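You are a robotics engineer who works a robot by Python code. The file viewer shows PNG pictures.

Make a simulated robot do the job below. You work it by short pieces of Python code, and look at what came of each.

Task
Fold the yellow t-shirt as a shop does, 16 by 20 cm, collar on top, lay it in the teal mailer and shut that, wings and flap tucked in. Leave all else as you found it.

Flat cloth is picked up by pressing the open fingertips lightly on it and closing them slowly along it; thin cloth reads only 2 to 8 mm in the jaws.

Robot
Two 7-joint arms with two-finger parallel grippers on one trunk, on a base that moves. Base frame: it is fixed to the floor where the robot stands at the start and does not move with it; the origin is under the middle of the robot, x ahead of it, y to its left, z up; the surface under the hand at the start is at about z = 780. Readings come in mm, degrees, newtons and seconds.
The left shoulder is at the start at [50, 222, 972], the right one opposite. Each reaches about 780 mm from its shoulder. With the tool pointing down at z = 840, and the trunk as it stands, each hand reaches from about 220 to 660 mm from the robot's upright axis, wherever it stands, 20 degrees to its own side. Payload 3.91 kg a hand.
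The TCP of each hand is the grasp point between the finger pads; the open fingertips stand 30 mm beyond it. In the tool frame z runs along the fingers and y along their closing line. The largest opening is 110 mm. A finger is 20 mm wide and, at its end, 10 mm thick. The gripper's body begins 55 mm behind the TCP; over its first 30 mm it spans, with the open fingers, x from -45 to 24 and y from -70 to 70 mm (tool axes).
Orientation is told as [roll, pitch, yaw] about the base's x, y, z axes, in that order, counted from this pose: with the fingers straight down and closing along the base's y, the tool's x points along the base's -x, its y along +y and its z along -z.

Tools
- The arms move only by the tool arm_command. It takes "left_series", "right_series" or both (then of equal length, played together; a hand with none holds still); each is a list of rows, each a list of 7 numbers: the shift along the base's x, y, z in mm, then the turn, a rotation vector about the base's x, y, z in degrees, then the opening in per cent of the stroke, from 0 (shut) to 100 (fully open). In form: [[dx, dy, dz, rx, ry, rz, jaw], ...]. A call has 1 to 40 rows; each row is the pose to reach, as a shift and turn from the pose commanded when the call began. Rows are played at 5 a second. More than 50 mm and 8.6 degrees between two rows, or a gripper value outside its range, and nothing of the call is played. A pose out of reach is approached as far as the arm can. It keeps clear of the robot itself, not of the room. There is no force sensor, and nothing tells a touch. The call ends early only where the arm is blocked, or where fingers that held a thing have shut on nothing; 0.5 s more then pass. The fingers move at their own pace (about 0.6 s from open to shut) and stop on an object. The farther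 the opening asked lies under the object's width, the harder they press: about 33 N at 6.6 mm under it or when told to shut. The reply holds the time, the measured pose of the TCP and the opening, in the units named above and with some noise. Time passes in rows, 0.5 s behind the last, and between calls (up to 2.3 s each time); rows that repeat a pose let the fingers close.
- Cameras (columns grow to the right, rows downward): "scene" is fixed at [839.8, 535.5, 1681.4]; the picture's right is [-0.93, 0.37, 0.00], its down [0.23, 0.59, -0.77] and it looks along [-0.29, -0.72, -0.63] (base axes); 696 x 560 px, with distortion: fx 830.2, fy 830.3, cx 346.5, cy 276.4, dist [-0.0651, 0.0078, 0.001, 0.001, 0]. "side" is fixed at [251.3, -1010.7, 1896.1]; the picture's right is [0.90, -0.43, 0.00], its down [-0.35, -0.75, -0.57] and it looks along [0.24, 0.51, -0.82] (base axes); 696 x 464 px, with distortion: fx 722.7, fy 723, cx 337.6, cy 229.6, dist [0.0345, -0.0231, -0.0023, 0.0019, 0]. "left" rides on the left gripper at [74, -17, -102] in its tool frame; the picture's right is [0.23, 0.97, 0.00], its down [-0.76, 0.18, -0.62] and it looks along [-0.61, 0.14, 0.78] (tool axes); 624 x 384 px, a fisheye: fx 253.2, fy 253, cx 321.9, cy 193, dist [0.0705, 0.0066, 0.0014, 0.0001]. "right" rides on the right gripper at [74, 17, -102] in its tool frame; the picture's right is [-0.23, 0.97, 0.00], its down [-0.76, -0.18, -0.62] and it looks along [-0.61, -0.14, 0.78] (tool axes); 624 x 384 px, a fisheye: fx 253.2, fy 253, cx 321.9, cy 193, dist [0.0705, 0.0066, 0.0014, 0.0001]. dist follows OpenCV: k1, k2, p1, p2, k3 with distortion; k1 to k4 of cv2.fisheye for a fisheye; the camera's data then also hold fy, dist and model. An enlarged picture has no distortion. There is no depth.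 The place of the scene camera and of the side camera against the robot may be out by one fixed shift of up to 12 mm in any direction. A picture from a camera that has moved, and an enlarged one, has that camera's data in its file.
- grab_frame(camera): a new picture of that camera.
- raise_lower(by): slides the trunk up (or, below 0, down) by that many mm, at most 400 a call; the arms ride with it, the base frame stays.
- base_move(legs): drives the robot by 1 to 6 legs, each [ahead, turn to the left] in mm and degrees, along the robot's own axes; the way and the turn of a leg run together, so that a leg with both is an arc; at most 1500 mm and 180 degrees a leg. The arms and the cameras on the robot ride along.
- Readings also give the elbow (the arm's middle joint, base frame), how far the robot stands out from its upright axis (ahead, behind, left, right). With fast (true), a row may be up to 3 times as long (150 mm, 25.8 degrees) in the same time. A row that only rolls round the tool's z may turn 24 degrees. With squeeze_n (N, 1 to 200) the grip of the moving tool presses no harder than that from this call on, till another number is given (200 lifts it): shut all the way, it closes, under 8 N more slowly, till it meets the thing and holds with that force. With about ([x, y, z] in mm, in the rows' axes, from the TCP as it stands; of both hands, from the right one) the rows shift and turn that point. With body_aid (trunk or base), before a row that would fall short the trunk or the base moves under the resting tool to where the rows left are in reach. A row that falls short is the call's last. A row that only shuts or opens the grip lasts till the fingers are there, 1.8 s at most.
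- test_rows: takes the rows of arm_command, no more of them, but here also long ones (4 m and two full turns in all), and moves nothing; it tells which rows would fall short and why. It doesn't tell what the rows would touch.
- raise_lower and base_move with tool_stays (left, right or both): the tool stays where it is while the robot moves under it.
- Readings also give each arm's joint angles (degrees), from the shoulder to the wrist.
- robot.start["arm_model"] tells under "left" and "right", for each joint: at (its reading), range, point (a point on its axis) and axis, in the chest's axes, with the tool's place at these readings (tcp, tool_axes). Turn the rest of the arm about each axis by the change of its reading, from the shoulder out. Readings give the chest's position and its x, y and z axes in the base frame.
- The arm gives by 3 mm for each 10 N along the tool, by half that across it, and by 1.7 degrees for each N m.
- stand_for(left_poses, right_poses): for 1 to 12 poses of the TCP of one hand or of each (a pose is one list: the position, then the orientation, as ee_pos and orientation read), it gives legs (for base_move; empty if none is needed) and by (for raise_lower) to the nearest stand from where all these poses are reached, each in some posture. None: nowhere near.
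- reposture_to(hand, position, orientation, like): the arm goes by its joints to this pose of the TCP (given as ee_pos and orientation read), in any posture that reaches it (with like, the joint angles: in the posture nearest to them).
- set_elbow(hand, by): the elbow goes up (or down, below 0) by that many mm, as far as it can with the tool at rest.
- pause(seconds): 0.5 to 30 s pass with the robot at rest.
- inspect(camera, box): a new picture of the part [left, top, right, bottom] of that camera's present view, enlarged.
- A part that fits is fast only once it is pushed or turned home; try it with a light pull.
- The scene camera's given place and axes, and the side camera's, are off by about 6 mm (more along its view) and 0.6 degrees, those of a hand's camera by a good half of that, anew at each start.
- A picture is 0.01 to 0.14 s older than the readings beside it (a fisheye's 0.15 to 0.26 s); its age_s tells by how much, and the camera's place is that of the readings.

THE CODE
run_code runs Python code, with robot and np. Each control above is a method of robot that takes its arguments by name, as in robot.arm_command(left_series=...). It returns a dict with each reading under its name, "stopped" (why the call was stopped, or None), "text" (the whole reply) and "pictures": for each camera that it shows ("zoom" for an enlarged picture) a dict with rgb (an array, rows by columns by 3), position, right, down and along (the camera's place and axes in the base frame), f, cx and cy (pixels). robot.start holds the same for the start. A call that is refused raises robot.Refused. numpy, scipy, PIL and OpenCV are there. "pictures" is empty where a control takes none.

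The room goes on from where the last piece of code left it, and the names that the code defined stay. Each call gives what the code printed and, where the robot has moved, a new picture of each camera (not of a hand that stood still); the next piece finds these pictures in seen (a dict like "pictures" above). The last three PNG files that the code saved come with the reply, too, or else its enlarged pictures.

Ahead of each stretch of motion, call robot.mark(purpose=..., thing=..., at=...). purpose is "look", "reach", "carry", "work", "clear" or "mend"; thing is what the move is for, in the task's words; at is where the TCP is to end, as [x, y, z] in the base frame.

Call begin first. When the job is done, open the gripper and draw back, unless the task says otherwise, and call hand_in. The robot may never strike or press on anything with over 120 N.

Request:
begin()

```text
The code runs in /workdir/runs/start0.
time: 0.0
left_ee_pos: [403.0, -22.9, 1003.5]
left_orientation: [0.0, 0.0, 0.0]
left_grip_width: 110.2
left_joint angles: [125.0, 7.2, -94.1, 76.9, -56.1, 98.2, -109.1]
left_elbow: [295.0, 240.0, 1142.0]
right_ee_pos: [306.8, -262.1, 991.3]
right_orientation: [0.0, 0.1, -0.1]
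right_grip_width: 110.2
right_joint angles: [-6.5, 128.2, 34.9, 118.5, -44.8, 91.2, -136.6]
right_elbow: [88.0, -449.0, 1162.0]
trunk travel left (down, up): [-214.0, 269.0]
robot x, y, heading: [-0.5, 1.1, -0.2]
stands out: [450.0, 290.0, 300.0, 520.0]
chest position: [0.0, -0.0, 971.8]
chest axes: [[1.0, 0.0, 0.0], [0.0, 1.0, 0.0], [0.0, 0.0, 1.0]]
at 0 s; pictures: scene, right, left, side
```

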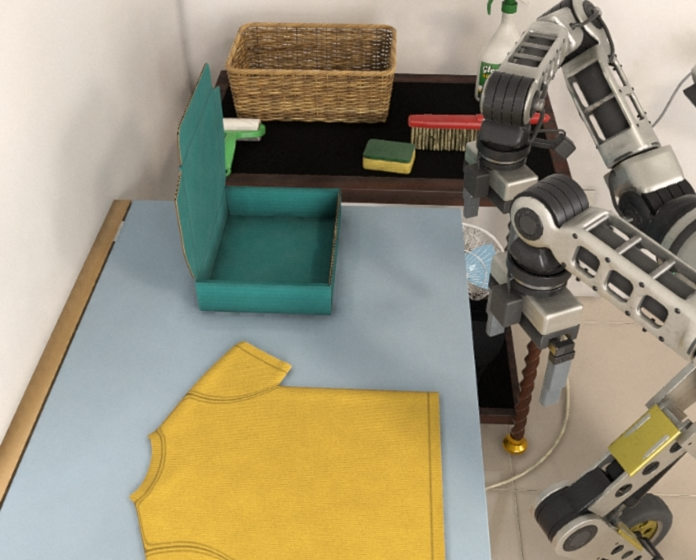

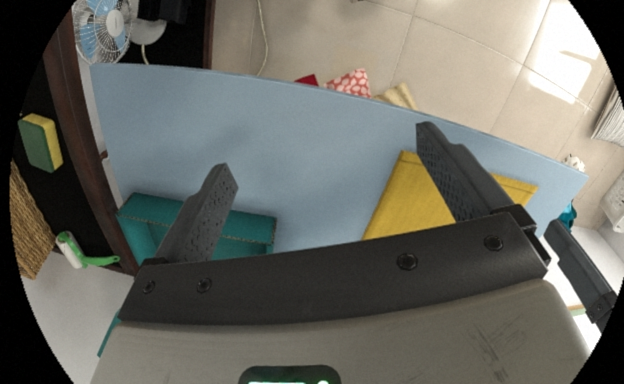

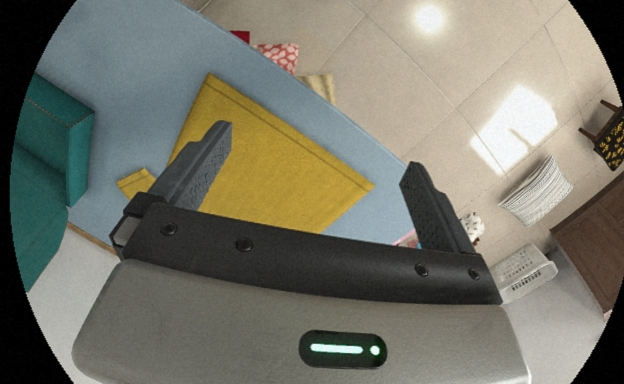

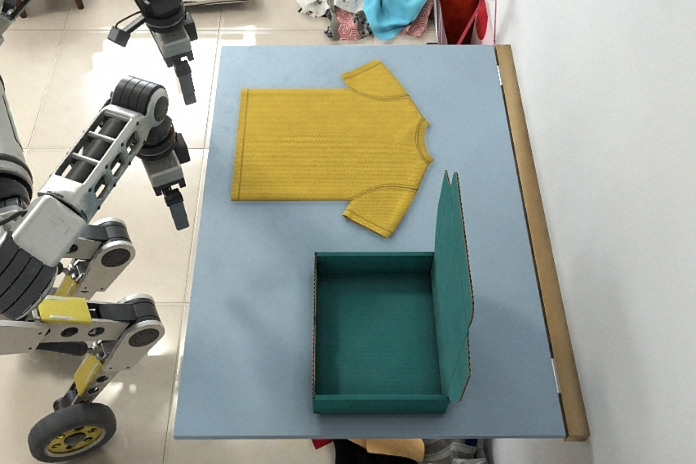

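```python
import json
print(robot.start.keys())
for k,v in robot.start.items():
    if k not in ('pictures',): print(k, v)
for k,v in robot.start['pictures'].items():
    print(k,{a:(b if a!='rgb' else b.shape) for a,b in v.items()})
print([m for m in dir(robot) if not m.startswith('_')])
r=robot.inspect(camera='side',box=[290,150,500,440])
r=robot.inspect(camera='scene',box=[150,50,370,330])
```

```text
dict_keys(['stopped', 'text', 'time', 'left_ee_pos', 'left_orientation', 'left_grip_width', 'left_joint angles', 'left_elbow', 'right_ee_pos', 'right_orientation', 'right_grip_width', 'right_joint angles', 'right_elbow', 'trunk travel left (down, up)', 'robot x, y, heading', 'stands out', 'chest position', 'chest axes', 'pictures', 'arm_model'])
stopped None
text time: 0.0
left_ee_pos: [403.0, -22.9, 1003.5]
left_orientation: [0.0, 0.0, 0.0]
left_grip_width: 110.2
left_joint angles: [125.0, 7.2, -94.1, 76.9, -56.1, 98.2, -109.1]
left_elbow: [295.0, 240.0, 1142.0]
right_ee_pos: [306.8, -262.1, 991.3]
right_orientation: [0.0, 0.1, -0.1]
right_grip_width: 110.2
right_joint angles: [-6.5, 128.2, 34.9, 118.5, -44.8, 91.2, -136.6]
right_elbow: [88.0, -449.0, 1162.0]
trunk travel left (down, up): [-214.0, 269.0]
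robot x, y, heading: [-0.5, 1.1, -0.2]
stands out: [450.0, 290.0, 300.0, 520.0]
chest position: [0.0, -0.0, 971.8]
chest axes: [[1.0, 0.0, 0.0], [0.0, 1.0, 0.0], [0.0, 0.0, 1.0]]
time 0.0
left_ee_pos [403.0, -22.9, 1003.5]
left_orientation [0.0, 0.0, 0.0]
left_grip_width 110.2
left_joint angles [125.0, 7.2, -94.1, 76.9, -56.1, 98.2, -109.1]
left_elbow [295.0, 240.0, 1142.0]
right_ee_pos [306.8, -262.1, 991.3]
right_orientation [0.0, 0.1, -0.1]
right_grip_width 110.2
right_joint angles [-6.5, 128.2, 34.9, 118.5, -44.8, 91.2, -136.6]
right_elbow [88.0, -449.0, 1162.0]
trunk travel left (down, up) [-214.0, 269.0]
robot x, y, heading [-0.5, 1.1, -0.2]
stands out [450.0, 290.0, 300.0, 520.0]
chest position [0.0, -0.0, 971.8]
chest axes [[1.0, 0.0, 0.0], [0.0, 1.0, 0.0], [0.0, 0.0, 1.0]]
arm_model {'left': {'at': [125.02, 7.18, -94.06, 76.9, -56.14, 98.15, -109.05], 'range': [[-66.0, 170.0], [-23.0, 147.0], [-147.0, 147.0], [2.0, 144.0], [-164.0, 164.0], [-115.0, 115.0], [-172.0, 172.0]], 'point': [[50.0, 157.8, 0.0], [50.0, 222.2, 0.0], [122.5, 233.4, 50.8], [294.6, 239.7, 169.7], [339.6, 160.4, 193.9], [402.9, -22.8, 221.7], [402.9, -22.9, 166.7]], 'axis': [[0.0, -1.0, 0.0], [-0.5739, 0.0, 0.8189], [-0.8125, -0.1251, -0.5694], [0.5652, 0.0703, -0.8219], [-0.3233, 0.9355, -0.1423], [0.9452, 0.3266, 0.0], [-0.0001, 0.0005, 1.0]], 'slides': [False, False, False, False, False, False, False], 'tcp': [403.0, -22.9, 31.7], 'tool_axes': [[-1.0, -0.0002, -0.0001], [-0.0002, 1.0, -0.0005], [0.0001, -0.0005, -1.0]]}, 'right': {'at': [-6.47, 128.17, 34.93, 118.49, -44.82, 91.16, -136.61], 'range': [[-66.0, 170.0], [-23.0, 147.0], [-147.0, 147.0], [2.0, 144.0], [-164.0, 164.0], [-115.0, 115.0], [-172.0, 172.0]], 'point': [[50.0, -157.8, 0.0], [50.0, -222.2, 0.0], [56.2, -292.4, 54.8], [88.0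, -449.1, 189.9], [164.5, -396.3, 205.8], [307.0, -262.0, 209.5], [306.9, -262.0, 154.5]], 'axis': [[0.0, -1.0, 0.0], [-0.9936, 0.0, 0.1127], [0.0696, -0.7861, 0.6141], [-0.4963, 0.5067, 0.7049], [0.7274, 0.686, 0.019], [-0.6861, 0.7275, 0.0003], [-0.0011, -0.0007, -1.0]], 'slides': [False, False, False, False, False, False, False], 'tcp': [306.8, -262.1, 19.5], 'tool_axes': [[-1.0, 0.0012, 0.0011], [0.0012, 1.0, -0.0007], [-0.0011, -0.0007, -1.0]]}}
scene {'position': array([ 839.8,  535.5, 1681.4]), 'right': array([-0.929,  0.37 ,  0.   ]), 'down': array([ 0.2339,  0.5874, -0.7747]), 'along': array([-0.2867, -0.7197, -0.6323]), 'f': 830.2, 'cx': 346.5, 'cy': 276.4, 'fy': 830.3, 'dist': array([-0.0651,  0.0078,  0.001 ,  0.001 ,  0.    ]), 'model': 'radial', 'age_s': 0.047, 'rgb': (560, 696, 3)}
right {'position': array([ 232.8, -244.6, 1092.3]), 'right': array([ 0.2285,  0.9736, -0.0024]), 'down': array([ 0.7621, -0.1773,  0.6228]), 'along': array([ 0.6059, -0.1442, -0.7824]), 'f': 253.2, 'cx': 321.9, 'cy': 193.0, 'fy': 253.0, 'dist': array([0.0705, 0.0066, 0.0014, 0.0001]), 'model': 'fisheye', 'age_s': 0.21, 'rgb': (384, 624, 3)}
left {'position': array([ 330. ,  -40. , 1105.7]), 'right': array([-0.2273,  0.9738, -0.0019]), 'down': array([0.7615, 0.1789, 0.623 ]), 'along': array([ 0.6071,  0.1401, -0.7821]), 'f': 253.2, 'cx': 321.9, 'cy': 193.0, 'fy': 253.0, 'dist': array([0.0705, 0.0066, 0.0014, 0.0001]), 'model': 'fisheye', 'age_s': 0.244, 'rgb': (384, 624, 3)}
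side {'position': array([  251.3, -1010.7,  1896.1]), 'right': array([ 0.9041, -0.4273,  0.    ]), 'down': array([-0.3524, -0.7456, -0.5656]), 'along': array([ 0.2417,  0.5113, -0.8247]), 'f': 722.7, 'cx': 337.6, 'cy': 229.6, 'fy': 723.0, 'dist': array([ 0.0345, -0.0231, -0.0023,  0.0019,  0.    ]), 'model': 'radial', 'age_s': 0.027, 'rgb': (464, 696, 3)}
['Refused', 'start']
at 0 s; pictures: 002_zoom.png, 003_zoom.png
```

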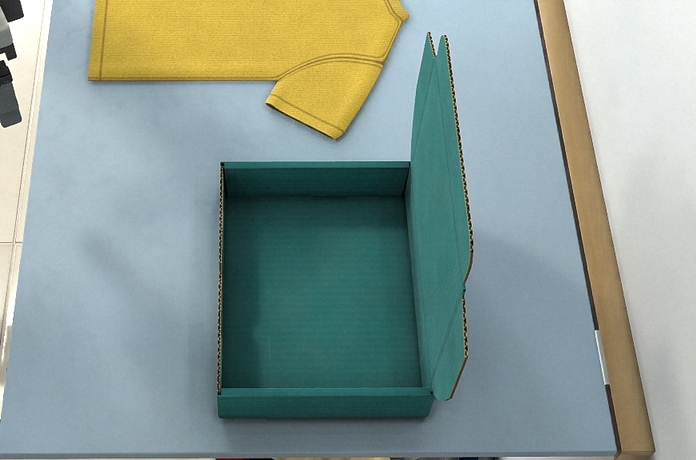

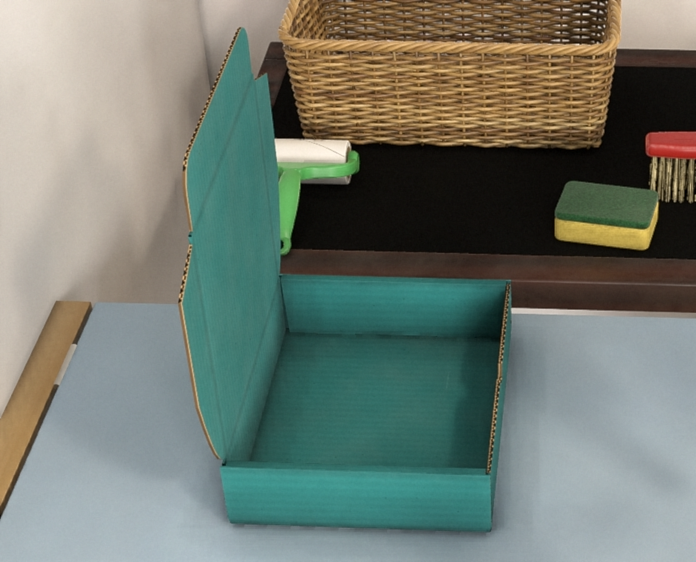

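```python
import cv2, os
from PIL import Image
def save(a,name): Image.fromarray(np.asarray(a).astype(np.uint8)).save(name)
r=robot.inspect(camera='side',box=[410,160,500,290]); Z1=r['pictures']['zoom']
r=robot.inspect(camera='side',box=[410,290,500,420]); Z2=r['pictures']['zoom']
r=robot.inspect(camera='scene',box=[160,55,260,195]); Z3=r['pictures']['zoom']
print({a:(b if a!='rgb' else b.shape) for a,b in Z3.items()})
print(os.listdir('.'))
```

```text
{'position': array([ 839.8,  535.5, 1681.4]), 'right': array([-0.929,  0.37 ,  0.   ]), 'down': array([ 0.2339,  0.5874, -0.7747]), 'along': array([-0.2867, -0.7197, -0.6323]), 'f': 3287.4, 'cx': 892.2, 'cy': 884.7, 'age_s': 0.047, 'rgb': (562, 696, 3)}
['now.json', '.link', '.new', '.mark', '.shown', 'printed.txt', 'pics']
at 0 s; pictures: 004_zoom.png, 005_zoom.png, 006_zoom.png
```

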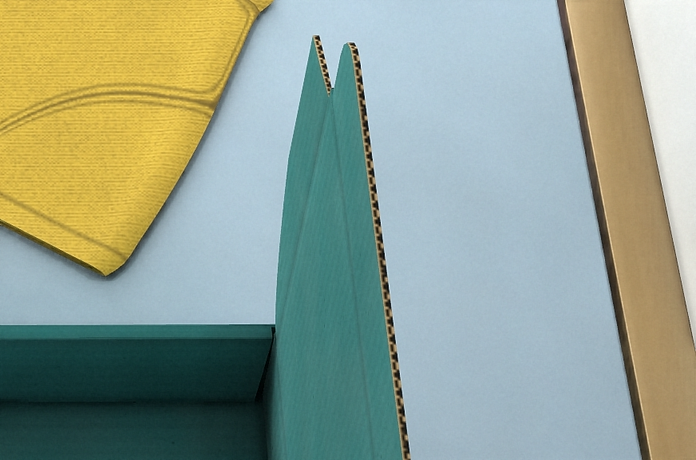

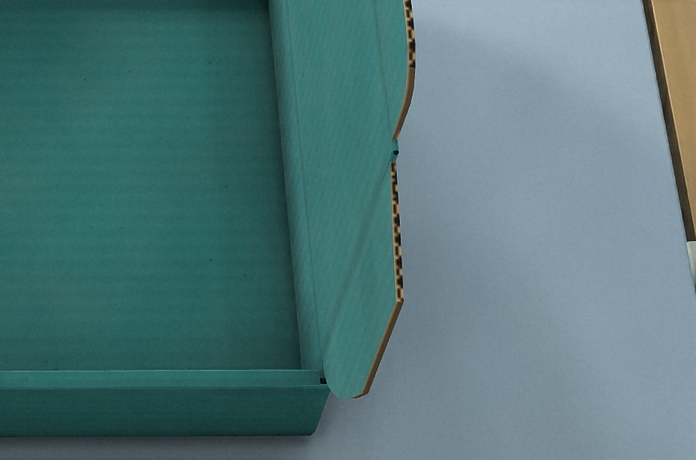

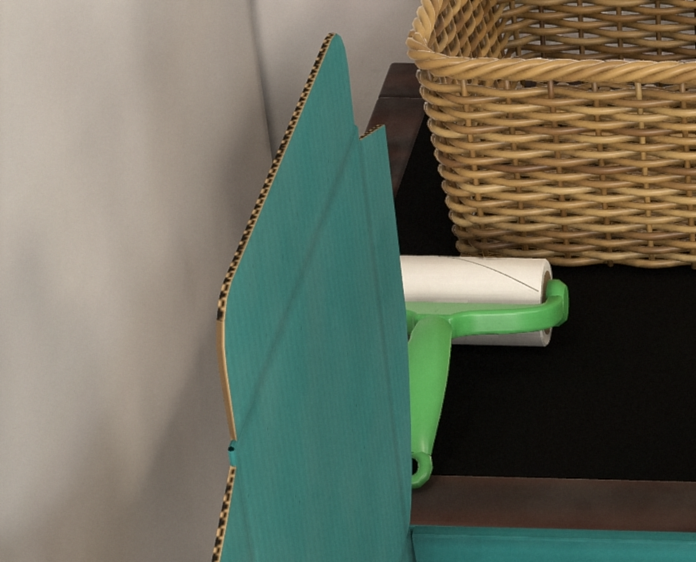

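```python
def camR(c): 
    R=np.array([c['right'],c['down'],c['along']],float)
    u,s,vt=np.linalg.svd(R); return u@vt
def camK(c): return np.array([[c['f'],0,c['cx']],[0,c.get('fy',c['f']),c['cy']],[0,0,1.]])
def proj(c,P):
    P=np.asarray(P,float); sh=P.shape[:-1]
    Q=(P.reshape(-1,3)-np.array(c['position']))@camR(c).T
    m=c.get('model'); fx=c['f']; fy=c.get('fy',fx)
    if m=='fisheye':
        r=np.hypot(Q[:,0],Q[:,1]); th=np.arctan2(r,Q[:,2]); k=c['dist']
        td=th*(1+k[0]*th**2+k[1]*th**4+k[2]*th**6+k[3]*th**8)
        x=td*Q[:,0]/np.maximum(r,1e-9); y=td*Q[:,1]/np.maximum(r,1e-9)
    else:
        x=Q[:,0]/Q[:,2]; y=Q[:,1]/Q[:,2]
        if m=='radial':
            k1,k2,p1,p2,k3=c['dist']; r2=x*x+y*y; g=1+k1*r2+k2*r2**2+k3*r2**3
            x,y=x*g+2*p1*x*y+p2*(r2+2*x*x), y*g+p1*(r2+2*y*y)+2*p2*x*y
    return np.stack([fx*x+c['cx'],fy*y+c['cy']],-1).reshape(sh+(2,))
def ray(c,uv):
    uv=np.asarray(uv,float).reshape(-1,1,2); m=c.get('model'); K=camK(c)
    if m=='fisheye':
        x=(uv[:,0,0]-c['cx'])/c['f']; y=(uv[:,0,1]-c['cy'])/c.get('fy',c['f']); td=np.hypot(x,y); th=td.copy(); k=c['dist']
        for i in range(30):
            f=th*(1+k[0]*th**2+k[1]*th**4+k[2]*th**6+k[3]*th**8)-td
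            th-=f/(1+3*k[0]*th**2+5*k[1]*th**4+7*k[2]*th**6+9*k[3]*th**8)
        d=np.stack([np.sin(th)*x/np.maximum(td,1e-9),np.sin(th)*y/np.maximum(td,1e-9),np.cos(th)],-1)
    else:
        n=cv2.undistortPoints(uv,K,np.array(c['dist']) if m=='radial' else None).reshape(-1,2)
        d=np.c_[n,np.ones(len(n))]
    d=d@camR(c); return d/np.linalg.norm(d,axis=1,keepdims=True)
def onz(c,uv,z):
    d=ray(c,uv); p=np.array(c['position']); return np.squeeze(p+d*((z-p[2])/d[:,2])[:,None])
def tri(*obs):
    A=np.zeros((3,3)); b=np.zeros(3); L=[]
    for c,uv in obs:
        d=ray(c,uv)[0]; M=np.eye(3)-np.outer(d,d); A+=M; b+=M@np.array(c['position']); L.append((M,np.array(c['position'])))
    X=np.linalg.solve(A,b); return X,[round(float(np.linalg.norm(M@(X-p))),1) for M,p in L]
def rect(c,z,x0,x1,y0,y1,s=1.0,grid=50):
    # picture: up = +x, left = +y
    xs=np.arange(x1,x0,-1/s); ys=np.arange(y1,y0,-1/s)
    X,Y=np.meshgrid(xs,ys,indexing='ij')
    uv=proj(c,np.stack([X,Y,np.full_like(X,z)],-1)).astype(np.float32)
    im=cv2.remap(np.ascontiguousarray(c['rgb']),uv[...,0],uv[...,1],cv2.INTER_CUBIC)
    if grid:
        ov=im.copy()
        for x in range(int(np.ceil(x0/grid))*grid,int(x1)+1,grid):
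            r=int(round((x1-x)*s)); cv2.line(ov,(0,r),(im.shape[1],r),(255,0,0),1)
        for y in range(int(np.ceil(y0/grid))*grid,int(y1)+1,grid):
            q=int(round((y1-y)*s)); cv2.line(ov,(q,0),(q,im.shape[0]),(255,0,0),1)
        im=cv2.addWeighted(im,0.7,ov,0.3,0)
        for x in range(int(np.ceil(x0/grid))*grid,int(x1)+1,grid):
            cv2.putText(im,str(x),(2,int((x1-x)*s)-2),0,0.35,(0,0,0),1,cv2.LINE_AA)
        for y in range(int(np.ceil(y0/grid))*grid,int(y1)+1,grid):
            cv2.putText(im,str(y),(int((y1-y)*s)+2,10),0,0.35,(0,0,0),1,cv2.LINE_AA)
    return im
S0=robot.start['pictures']
a=rect(S0['scene'],780,300,1150,-600,500,1.0); b=rect(S0['side'],780,300,1150,-600,500,1.0)
save(a,'a.png'); save(b,'b.png')
c=rect(S0['left'],780,300,1150,-600,500,1.0); save(c,'c.png')
```

```text
at 0 s; pictures: a.png, b.png, c.png
```

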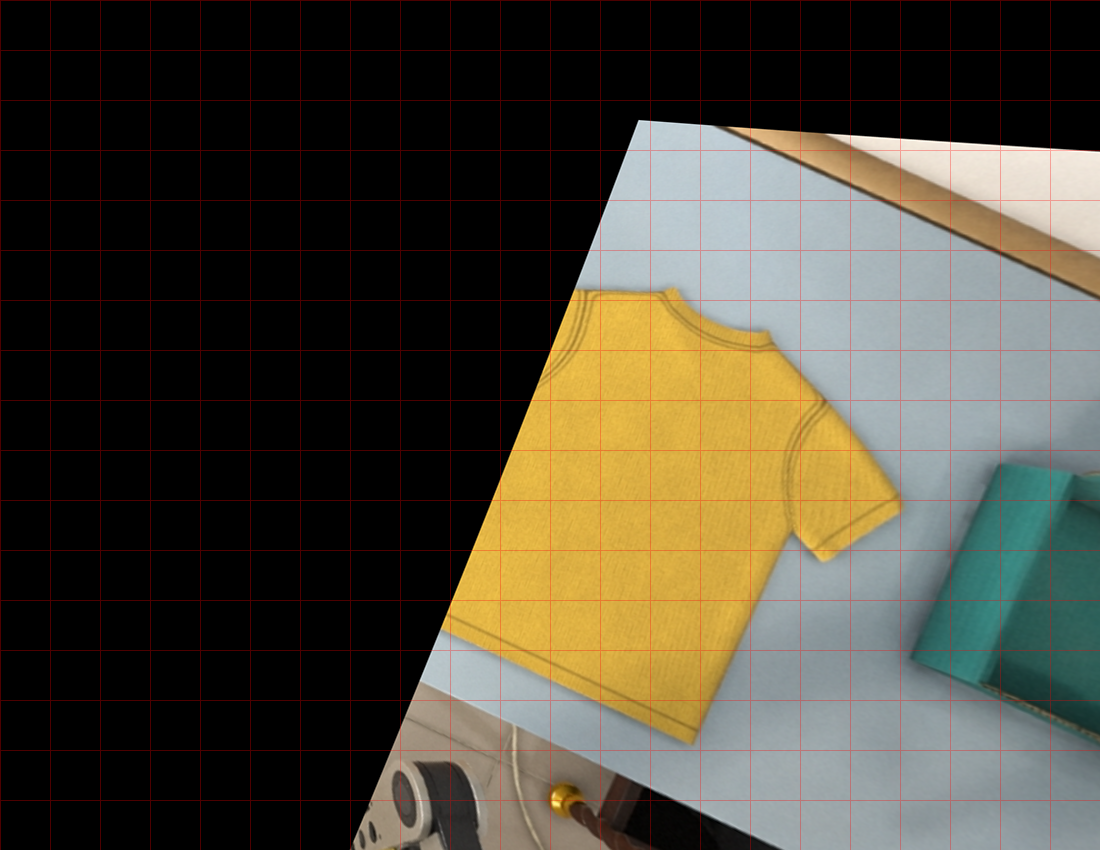

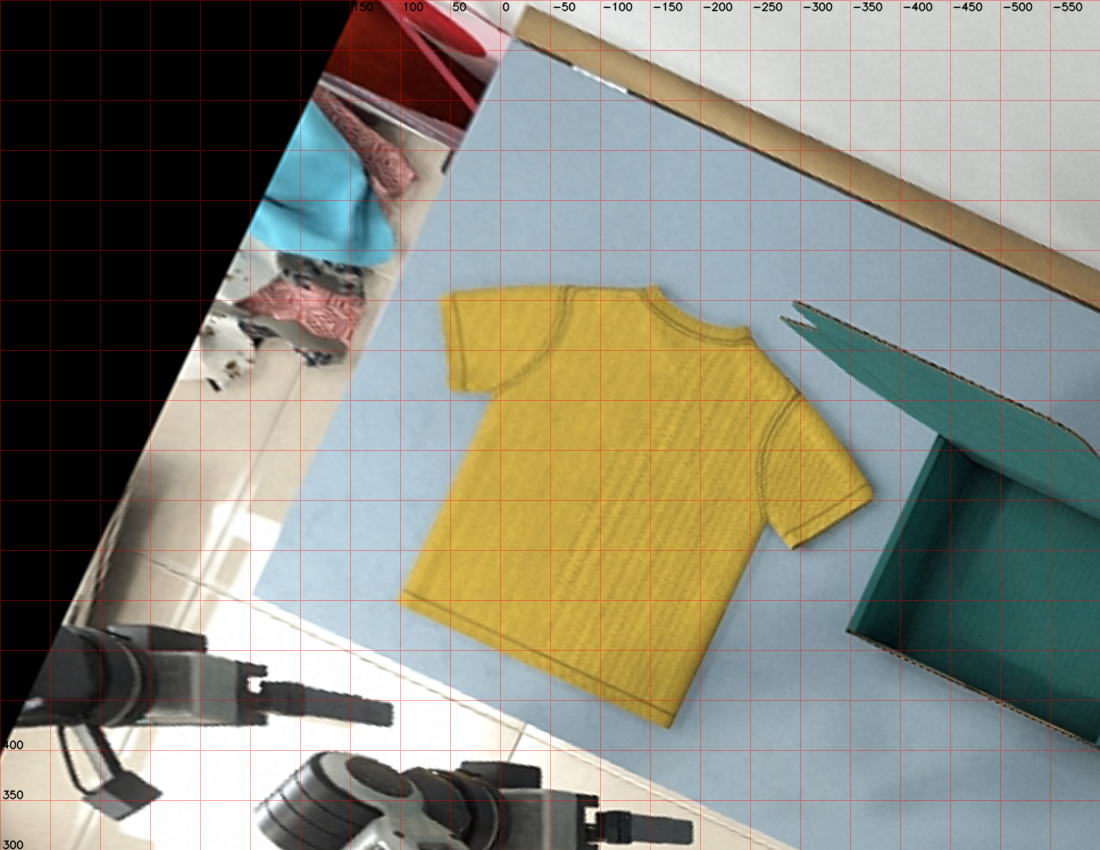

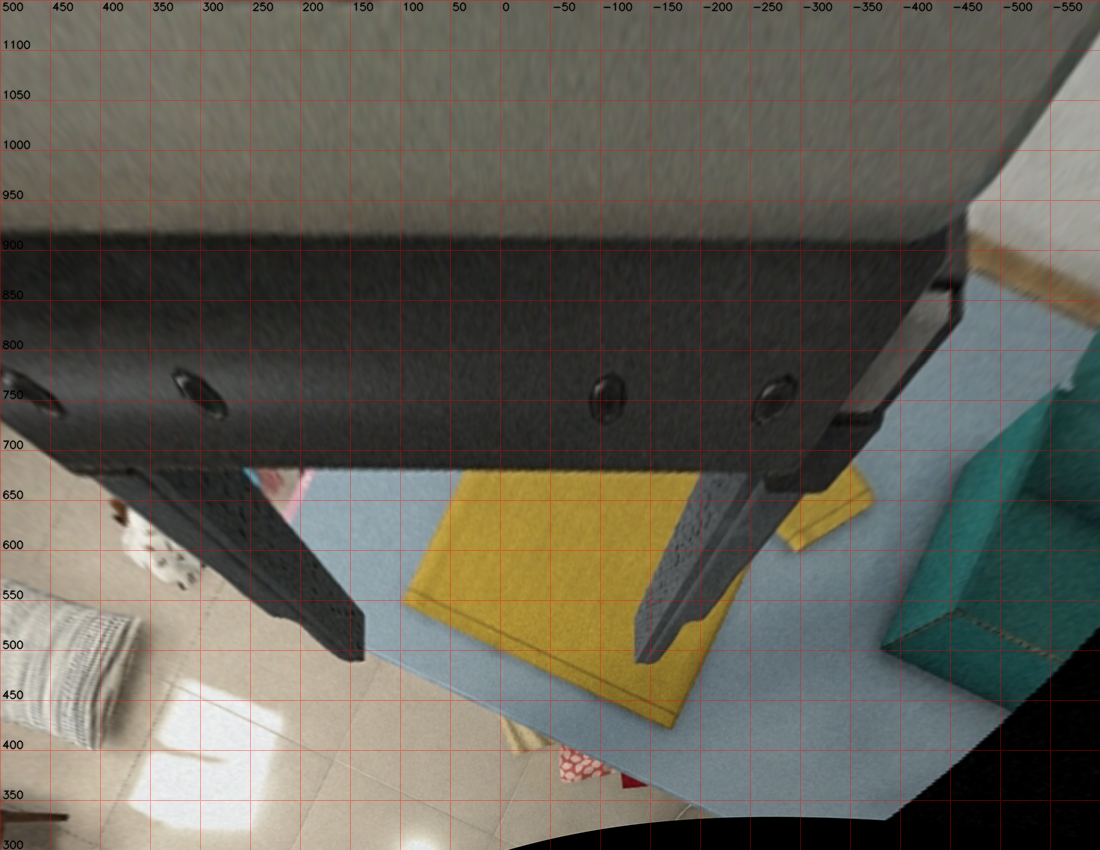

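```python
def zoom(cam,box):
    return robot.inspect(camera=cam,box=[int(b) for b in box])['pictures']['zoom']
Za=zoom('side',[220,50,460,250])
Zb=zoom('scene',[110,330,460,560])
Zc=zoom('scene',[110,410,230,530])
```

```text
at 0 s; pictures: 007_zoom.png, 008_zoom.png, 009_zoom.png
```

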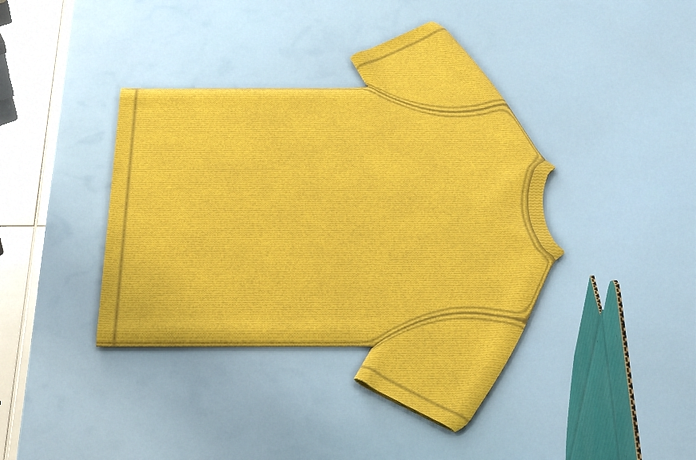

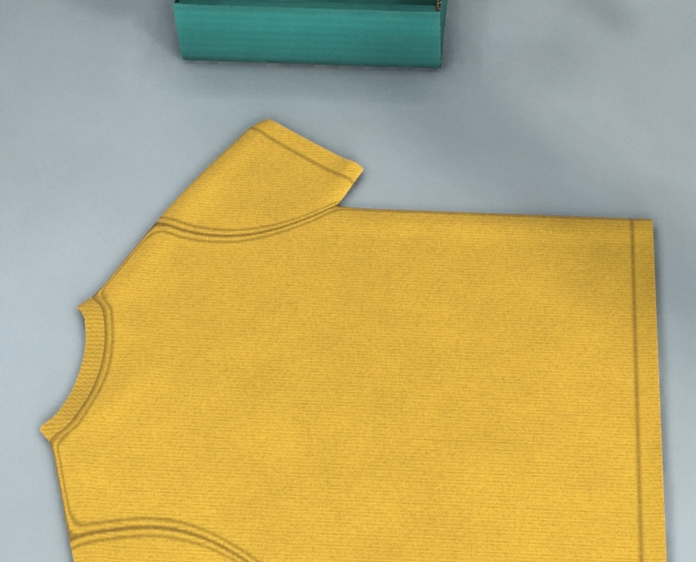

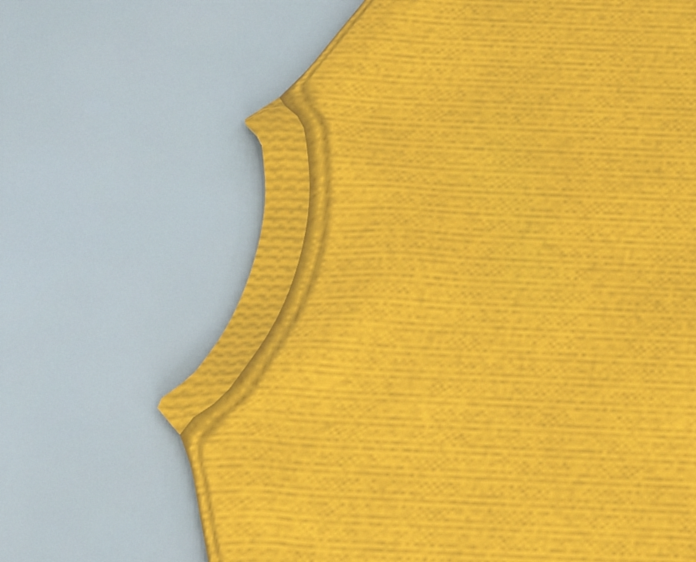

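```python
def label(im,step=50):
    im=np.ascontiguousarray(im).copy()
    for x in range(0,im.shape[1],step):
        cv2.line(im,(x,0),(x,6),(255,0,0),1); cv2.putText(im,str(x),(x+1,16),0,0.33,(255,0,0),1,cv2.LINE_AA)
    for y in range(0,im.shape[0],step):
        cv2.line(im,(0,y),(6,y),(255,0,0),1); cv2.putText(im,str(y),(8,y+4),0,0.33,(255,0,0),1,cv2.LINE_AA)
    return im
def virt(c,P,fov_mm,n=300,src=None):
    # a pinhole picture aimed at point P, resampled from src (default c)
    p=np.array(c['position']); a=np.asarray(P,float)-p; D=np.linalg.norm(a); a/=D
    r=np.array(c['right']); r=r-a*(r@a); r/=np.linalg.norm(r); d=np.cross(a,r)
    v=dict(position=p,right=r,down=d,along=a,f=n*D/fov_mm,cx=n/2,cy=n/2)
    J,I=np.meshgrid(np.arange(n),np.arange(n))
    W=p+(a+((J-n/2)/v['f'])[...,None]*r+((I-n/2)/v['f'])[...,None]*d)*D
    s=src or c
    uv=proj(s,W).astype(np.float32)
    v['rgb']=cv2.remap(np.ascontiguousarray(s['rgb']),uv[...,0],uv[...,1],cv2.INTER_CUBIC)
    return v
def crop(cam,c,uv,half=20,n=300):
    H,W=c['rgb'].shape[:2]
    b=[max(0,uv[0]-half*1.5),max(0,uv[1]-half*1.5),min(W,uv[0]+half*1.5),min(H,uv[1]+half*1.5)]
    z=zoom(cam,b)
    d=ray(c,uv)[0]; P=np.array(c['position'])+d*1000
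    return virt(c,P,2*half/c['f']*1000,n,src=z)
def montage(vs,cols=4):
    n=vs[0]['rgb'].shape[0]; ims=[]
    for v in vs:
        im=v['rgb'].copy(); ov=im.copy()
        for k in range(0,n,50):
            cv2.line(ov,(k,0),(k,n),(255,0,255),1); cv2.line(ov,(0,k),(n,k),(255,0,255),1)
        im=cv2.addWeighted(im,0.8,ov,0.2,0); im[0,:]=255; im[:,0]=255; ims.append(im)
    while len(ims)%cols: ims.append(np.zeros_like(ims[0]))
    return np.vstack([np.hstack(ims[i:i+cols]) for i in range(0,len(ims),cols)])
F={'scene':{'hemR':(439,393),'slvRin':(292,366),'slvRout':(245,341),'colR':(148,436),'colL':(130,497),'boxFLtop':(333,287),'boxFLbot':(331,314),'boxFRtop':(341,189),'tabFR':(463,208),'flapR':(207,64),'tipL1':(549,402),'tipR1':(470,214)},
'side':{'hemR':(232,199),'slvRin':(342,214),'slvRout':(388,238),'colR':(434,161),'colL':(430,123),'boxFLtop':(315,253),'hemL':(241,89),'boxFRtop':(313,396),'tabFR':(174,437),'flapR':(473,320),'tipL1':(189,101),'tipR1':(182,226)}}
C={}
for cam in F:
    C[cam]={k:crop(cam,S0[cam],uv) for k,uv in F[cam].items()}
    save(montage(list(C[cam].values())),cam+'.png')
```

```text
at 0 s; pictures: scene.png, side.png
```

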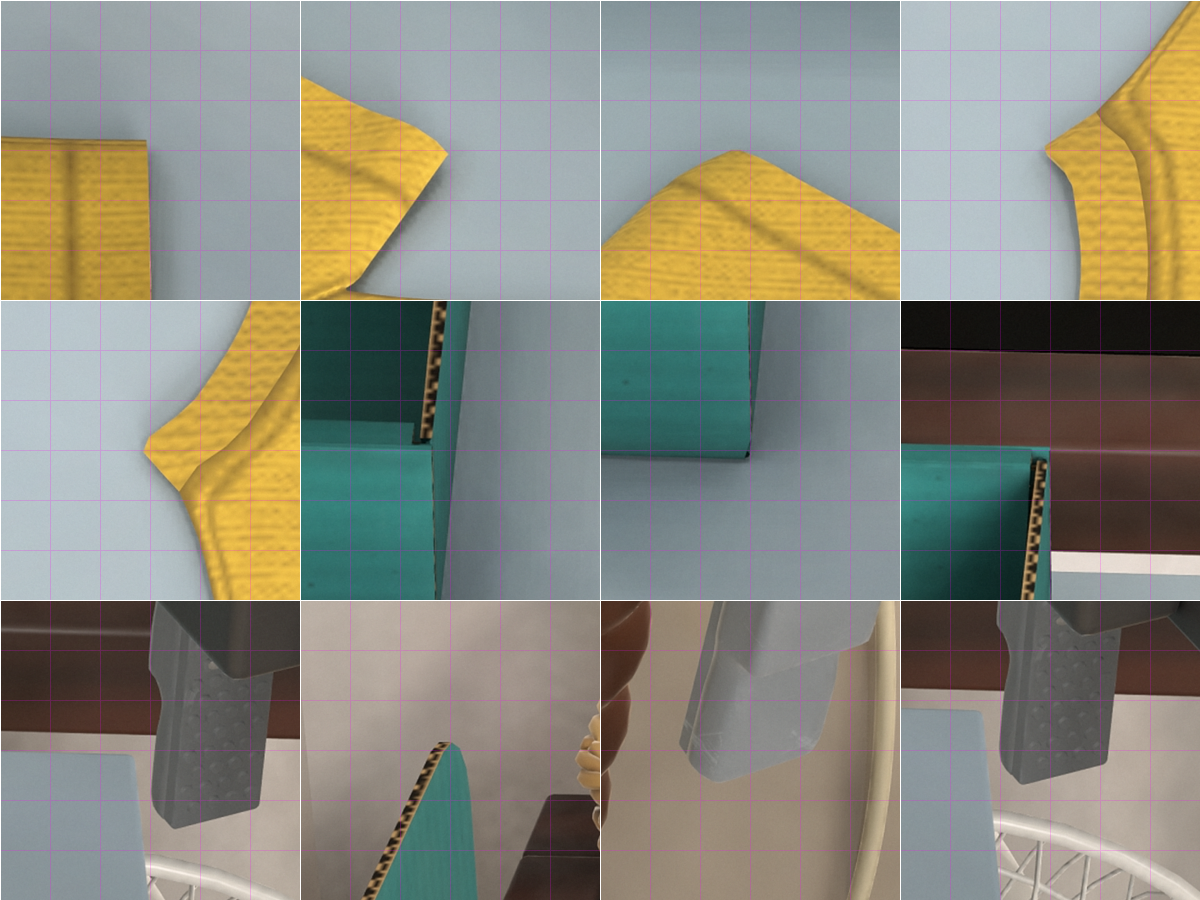

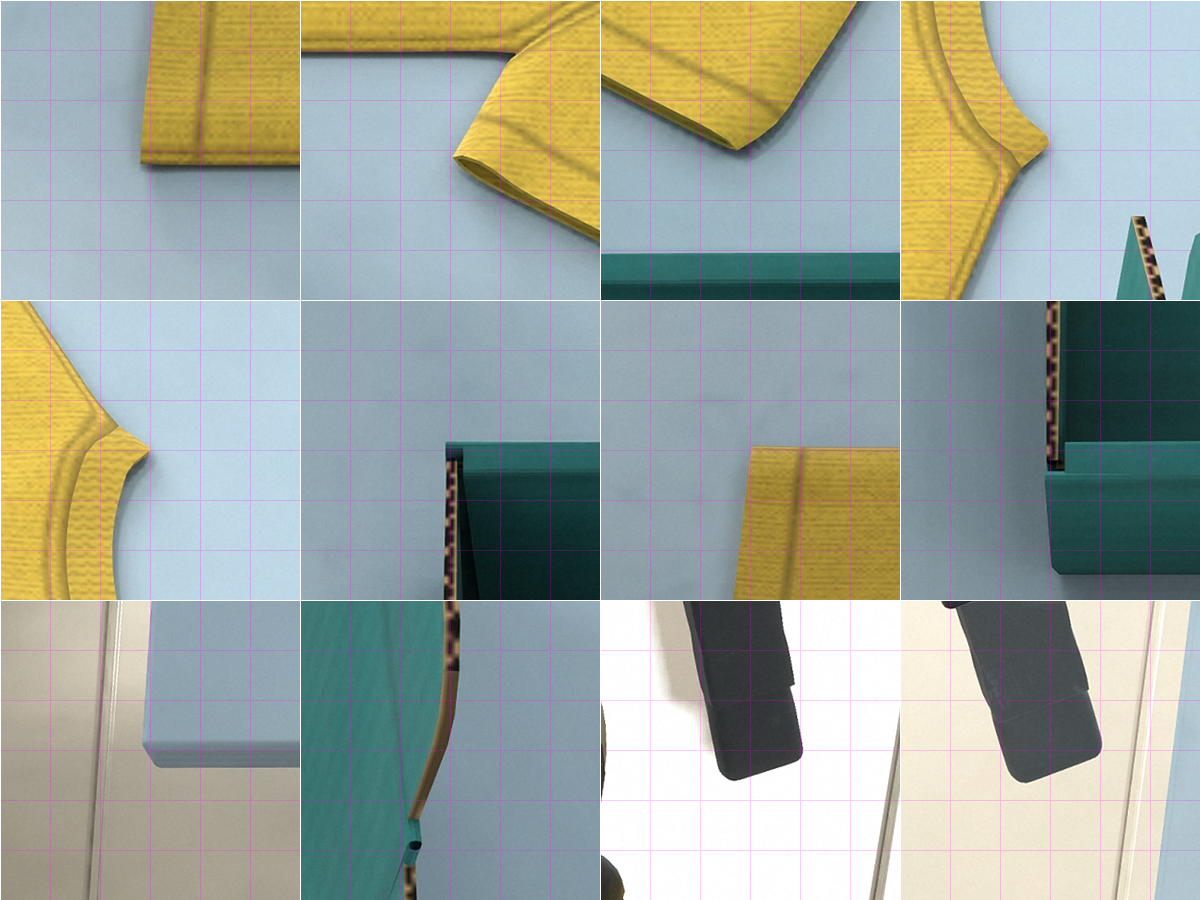

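```python
F['left']={'hemR':(211,73),'hemL':(375,186),'slvRin':(144,168),'slvRout':(117,181),'boxFLtop':(72,124),'boxFLbot':(95,111),'tip1':(224,123),'tip2':(412,165)}
F['right']={'hemR':(402,152),'hemL':(538,186),'tabFR':(91,64),'tabFL':(588,175),'boxFLtop':(275,243),'boxFLbot':(276,218),'boxFRtop':(118,214),'boxFRbot':(134,194)}
for cam in ['left','right']:
    C[cam]={k:crop(cam,S0[cam],uv,half=15) for k,uv in F[cam].items()}
    save(montage(list(C[cam].values())),cam+'.png')
def tips(pos,w=110.2):
    pos=np.array(pos); return [pos+[0,s*(w/2),-30] for s in (1,-1)]
TP=dict(zip(['La','Lb','Ra','Rb'],tips(robot.start['left_ee_pos'])+tips(robot.start['right_ee_pos'])))
vs=[]
for cam in ['scene','side']:
    for k,P in TP.items():
        uv=proj(S0[cam],P); print(cam,k,uv.round(1))
        C[cam]['t'+k]=crop(cam,S0[cam],uv,half=25); vs.append(C[cam]['t'+k])
vs+= [C['side'].setdefault('tabFL',crop('side',S0['side'],(221,46))),C['side'].setdefault('tabBR',crop('side',S0['side'],(566,437))),C['scene'].setdefault('tabBR',crop('scene',S0['scene'],(131,201))),C['side'].setdefault('boxBLtop',crop('side',S0['side'],(433,253)))]
save(montage(vs),'t.png')
```

```text
scene La [540.6 409.6]
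scene Lb [492.6 346.6]
scene Ra [506.4 274.3]
scene Rb [468.4 230.5]
side La [169.6  60.8]
side Lb [189.1 100.3]
side Ra [160.1 174.9]
side Rb [181.3 224.5]
at 0 s; pictures: left.png, right.png, t.png
```

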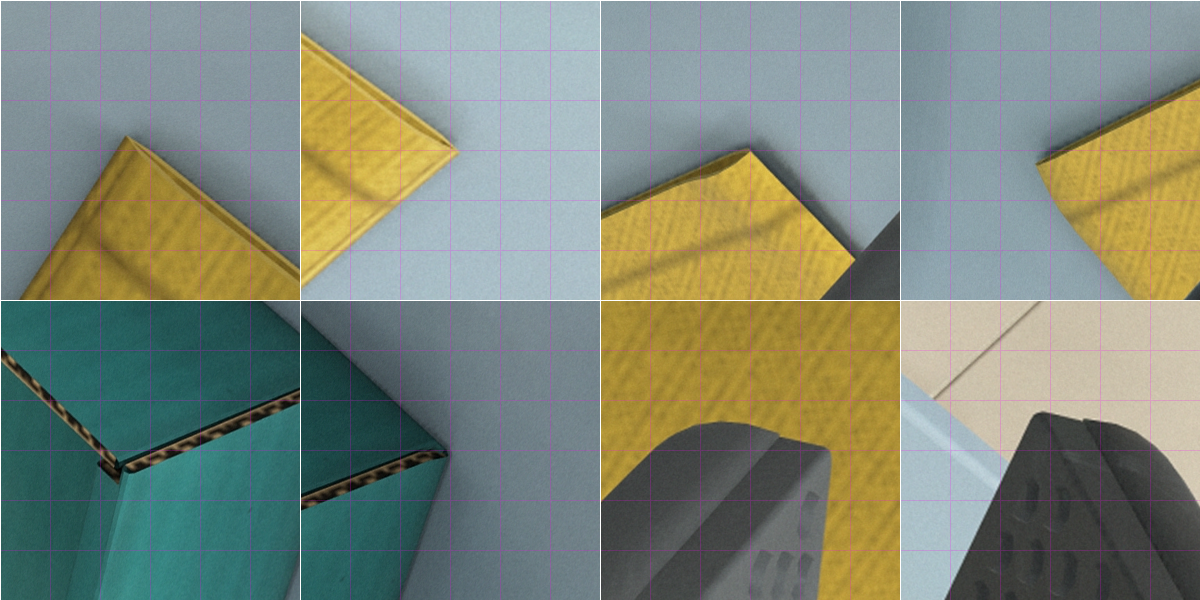

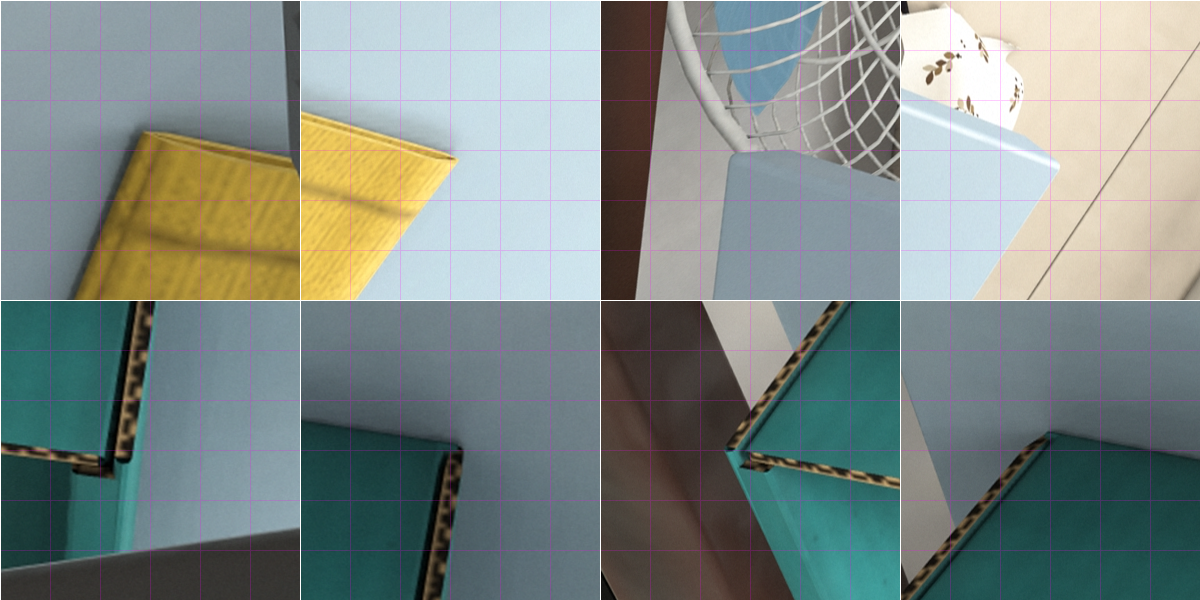

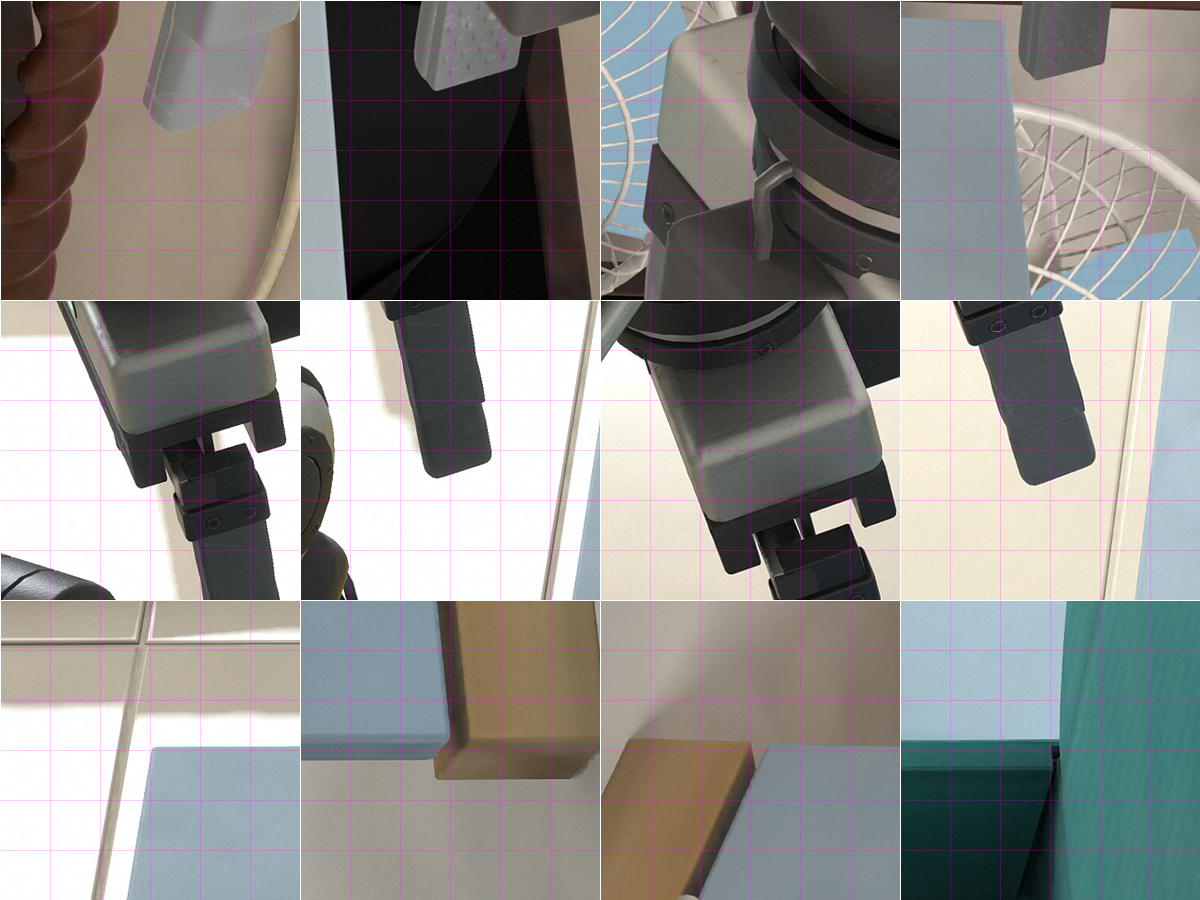

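```python
from scipy.optimize import least_squares
from scipy.spatial.transform import Rotation as Rot
R0=np.diag([-1.,1,-1])
def Rtool(o): return Rot.from_euler('xyz',o,degrees=True).as_matrix()@R0
obs=[]
def add(cam,key,name,uv,w=1): obs.append((cam,name,ray(C[cam][key],uv)[0],w))
for k,uv in dict(hemR=(147,141),slvRin=(148,153),colR=(145,150),colL=(143,150),boxFLtop=(133,148),boxFLbot=(150,157),boxFRtop=(150,148),tabFR=(134,156),tabBR=(169,145)).items(): add('scene',k,k,uv)
add('scene','slvRout','slvRout',(138,150),0.4)
add('scene','tLb','Lb_in',(176.5,78.5)); add('scene','tRb','Rb_in',(171,71.5)); add('scene','tLa','La_out',(210,121.5),0.4)
for k,uv in dict(hemR=(141,163),slvRin=(153,156),slvRout=(139,150),colR=(149,145),colL=(150,153),boxFLtop=(146,142),hemL=(152,147),boxFRtop=(145,175),tabFR=(143,143),tabBR=(149,137)).items(): add('side',k,k,uv)
add('side','boxFRtop','boxFRbot',(157,274))
add('side','tLb','Lb_out',(162,169),0.5); add('side','tRb','Rb_out',(163,176),0.5)
for k,uv in dict(hemR=(128,136),hemL=(159,151),slvRin=(150,150),slvRout=(137,164),boxFLtop=(125,171),boxFLbot=(149,153)).items(): add('left',k,k,uv)
add('left','tip1','Lt1',(230,147),0.5); add('left','tip2','Lt2',(140,111),0.5)
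for k,uv in dict(hemR=(145,131),hemL=(158,159),boxFLtop=(128,163),boxFLbot=(162,147),boxFRtop=(127,152),boxFRbot=(152,132)).items(): add('right',k,k,uv)
Lp=np.array(robot.start['left_ee_pos']); Rp=np.array(robot.start['right_ee_pos'])
known={'Lb_in':Lp+[0,-55.1,-30],'Rb_in':Rp+[0,-55.1,-30],'La_out':Lp+[0,62,-29.5],'Lb_out':Lp+[0,-62,-29],'Rb_out':Rp+[0,-62,-29],'Lt1':Lp+[-9.5,-55.1,-29.5],'Lt2':Lp+[-9.5,55.1,-29.5]}
cams=['scene','side','left','right']
names=sorted({o[1] for o in obs}-set(known))
def tri_r(L):
    A=np.zeros((3,3)); b=np.zeros(3)
    for p,d in L:
        M=np.eye(3)-np.outer(d,d); A+=M; b+=M@p
    return np.linalg.solve(A,b)
X0=np.array([tri_r([(S0[o[0]]['position'],o[2]) for o in obs if o[1]==n]) for n in names])
def res(x,show=False):
    cp=x[:24].reshape(4,6); X=dict(zip(names,x[24:].reshape(-1,3))); X.update(known); r=[]
    for cam,n,d,w in obs:
        i=cams.index(cam); dd=Rot.from_rotvec(np.radians(cp[i,3:])).apply(d); q=X[n]-(S0[cam]['position']+cp[i,:3])
        e=q-dd*(q@dd); r+=list(e*w/0.7)
        if show: print(cam,n,np.linalg.norm(e).round(2))
    for i,(sp,sr) in enumerate([(7,0.5),(7,0.5),(2,0.25),(2,0.25)]):
        r+=list(cp[i,:3]/sp)+list(cp[i,3:]/sr)
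    r+=[(X['tabFR'][2]-X['tabBR'][2])/1,(X['boxFLbot'][2]-X['tabFR'][2]-0.5)/1,(X['boxFRbot'][2]-X['tabFR'][2]-0.5)/1,(X['hemL'][2]-X['hemR'][2])/1]
    return np.array(r)
sol=least_squares(res,np.r_[np.zeros(24),X0.ravel()]); res(sol.x,True)
CP=dict(zip(cams,sol.x[:24].reshape(4,6)))
for c in cams: print(c,CP[c].round(2))
PT=dict(zip(names,sol.x[24:].reshape(-1,3)))
for n in names: print(n,PT[n].round(1))
```

```text
scene hemR 0.23
scene slvRin 0.19
scene colR 0.06
scene colL 0.21
scene boxFLtop 0.14
scene boxFLbot 0.28
scene boxFRtop 0.3
scene tabFR 0.14
scene tabBR 0.2
scene slvRout 1.61
scene Lb_in 0.32
scene Rb_in 0.75
scene La_out 3.04
side hemR 0.16
side slvRin 0.28
side slvRout 0.24
side colR 0.06
side colL 0.21
side boxFLtop 0.1
side hemL 0.28
side boxFRtop 0.24
side tabFR 0.11
side tabBR 0.18
side boxFRbot 0.19
side Lb_out 0.95
side Rb_out 1.15
left hemR 0.19
left hemL 0.3
left slvRin 0.38
left slvRout 0.12
left boxFLtop 0.19
left boxFLbot 0.45
left Lt1 0.84
left Lt2 1.04
right hemR 0.37
right hemL 0.13
right boxFLtop 0.12
right boxFLbot 0.47
right boxFRtop 0.44
right boxFRbot 0.18
scene [ -1.42  -8.78 -12.47   0.47  -0.46  -0.14]
side [-1.35  2.52  5.94 -0.19 -0.03  0.  ]
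left [-1.49  0.48  2.38 -0.33 -0.23  0.23]
right [ 2.    1.72 -3.79  0.26  0.16  0.19]
boxFLbot [ 504.6 -381.9  782.7]
boxFLtop [ 504.  -381.1  842. ]
boxFRbot [ 391.9 -624.2  782.4]
boxFRtop [ 390.9 -624.   842.8]
colL [ 866.4 -159.   781.6]
colR [ 824.3 -249.1  781.8]
hemL [546.7  99.7 784.2]
hemR [ 420.5 -171.5  783.7]
slvRin [ 599.3 -295.1  786.5]
slvRout [ 651.5 -375.8  784. ]
tabBR [ 734.7 -822.7  781.6]
tabFR [ 177.5 -562.9  782. ]
at 0 s; pictures: none, as the robot has not moved
```

```python
HC={}
for h in ['left','right']:
    Rc=camR(S0[h]); HC[h]=(Rc@CP[h][:3],Rc@CP[h][3:])   # in camera axes
def fix(cam,c):
    c=dict(c)
    if c.get('fixed'): return c
    if cam in HC:
        Rc=camR(c); dp=Rc.T@HC[cam][0]; dr=Rc.T@HC[cam][1]
    else: dp,dr=CP[cam][:3],CP[cam][3:]
    Q=Rot.from_rotvec(np.radians(dr))
    c['position']=np.array(c['position'])+dp
    for k in ('right','down','along'): c[k]=Q.apply(np.array(c[k],float))
    c['fixed']=True
    return c
def grab(cam): return fix(cam,robot.grab_frame(camera=cam)['pictures'][cam])
def zm(cam,box): return fix(cam,zoom(cam,box))
d=PT['hemL']-PT['hemR']; print('hem',np.linalg.norm(d),np.degrees(np.arctan2(d[1],d[0]))-90)
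d=PT['boxFLtop']-PT['boxFRtop']; print('box',np.linalg.norm(d),np.degrees(np.arctan2(d[1],d[0]))-90)
d=PT['tabBR']-PT['tabFR']; print('table',np.linalg.norm(d),np.degrees(np.arctan2(d[1],d[0])))
TH=-25.0
RT=Rot.from_euler('z',TH,degrees=True).as_matrix()
def W(p): return np.asarray(p,float)@RT.T      # table -> base
def T(p): return np.asarray(p,float)@RT        # base -> table
for n in names: print(n,T(PT[n]).round(1))
def top(cam,z,u0,u1,v0,v1,s=2.0,grid=20,tile=None,base=None,lab=True):
    c=base or grab(cam); H,Wd=c['rgb'].shape[:2]
    us=np.arange(u1,u0,-1/s); vs=np.arange(v1,v0,-1/s); U,V=np.meshgrid(us,vs,indexing='ij')
    P=W(np.stack([U,V,np.full_like(U,z)],-1)); uv=proj(c,P).astype(np.float32)
    im=cv2.remap(np.ascontiguousarray(c['rgb']),uv[...,0],uv[...,1],cv2.INTER_CUBIC)
    if tile:
        ok=(uv[...,0]>=0)&(uv[...,0]<Wd)&(uv[...,1]>=0)&(uv[...,1]<H)
        if ok.any():
          a0,a1,b0,b1=uv[ok][:,0].min(),uv[ok][:,0].max(),uv[ok][:,1].min(),uv[ok][:,1].max()
          th=tile*H/Wd
          for a in np.arange(a0,a1,tile*0.92):
            for b in np.arange(b0,b1,th*0.92):
                aa=min(max(0,a-2),Wd-tile); bb=min(max(0,b-2),H-th)
                m=(uv[...,0]>=aa)&(uv[...,0]<=aa+tile)&(uv[...,1]>=bb)&(uv[...,1]<=bb+th)
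                if not m.any(): continue
                z_=zm(cam,[aa,bb,aa+tile,bb+th]); q=proj(z_,P).astype(np.float32); h_,w_=z_['rgb'].shape[:2]
                m&=(q[...,0]>2)&(q[...,0]<w_-3)&(q[...,1]>2)&(q[...,1]<h_-3)
                t=cv2.remap(np.ascontiguousarray(z_['rgb']),q[...,0],q[...,1],cv2.INTER_LINEAR); im[m]=t[m]
    if grid:
        ov=im.copy()
        gu=range(int(np.ceil(u0/grid))*grid,int(u1)+1,grid); gv=range(int(np.ceil(v0/grid))*grid,int(v1)+1,grid)
        for x in gu: r=int(round((u1-x)*s)); cv2.line(ov,(0,r),(im.shape[1],r),(255,0,0),1)
        for y in gv: q=int(round((v1-y)*s)); cv2.line(ov,(q,0),(q,im.shape[0]),(255,0,0),1)
        im=cv2.addWeighted(im,0.78,ov,0.22,0)
        if lab:
            for x in gu: cv2.putText(im,str(x),(2,int((u1-x)*s)-2),0,0.35,(120,0,0),1,cv2.LINE_AA)
            for y in gv: cv2.putText(im,str(y),(int((v1-y)*s)+2,10),0,0.33,(120,0,0),1,cv2.LINE_AA)
    return im
save(top('side',784,400,900,-140,460,2.0,tile=200),'a.png')
save(top('side',842,560,900,-500,-60,2.5,tile=200),'b.png')
save(top('scene',842,560,900,-500,-60,2.5,tile=200),'c.png')
```

```text
hem 299.16038487099246 -24.950518348683346
box 267.9703595168181 -24.98052444339011
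table 614.8009667755865 -24.995687229247576
boxFLbot [ 618.7 -132.8  782.7]
boxFLtop [ 617.9 -132.4  842. ]
boxFRbot [ 619.  -400.   782.4]
boxFRtop [ 618.  -400.4  842.8]
colL [852.4 222.  781.6]
colR [852.4 122.6 781.8]
hemL [453.3 321.4 784.2]
hemR [453.6  22.2 783.7]
slvRin [667.9 -14.1 786.5]
slvRout [749.2 -65.2 784. ]
tabBR [1013.5 -435.1  781.6]
tabFR [ 398.7 -435.2  782. ]
at 0 s; pictures: a.png, b.png, c.png
```

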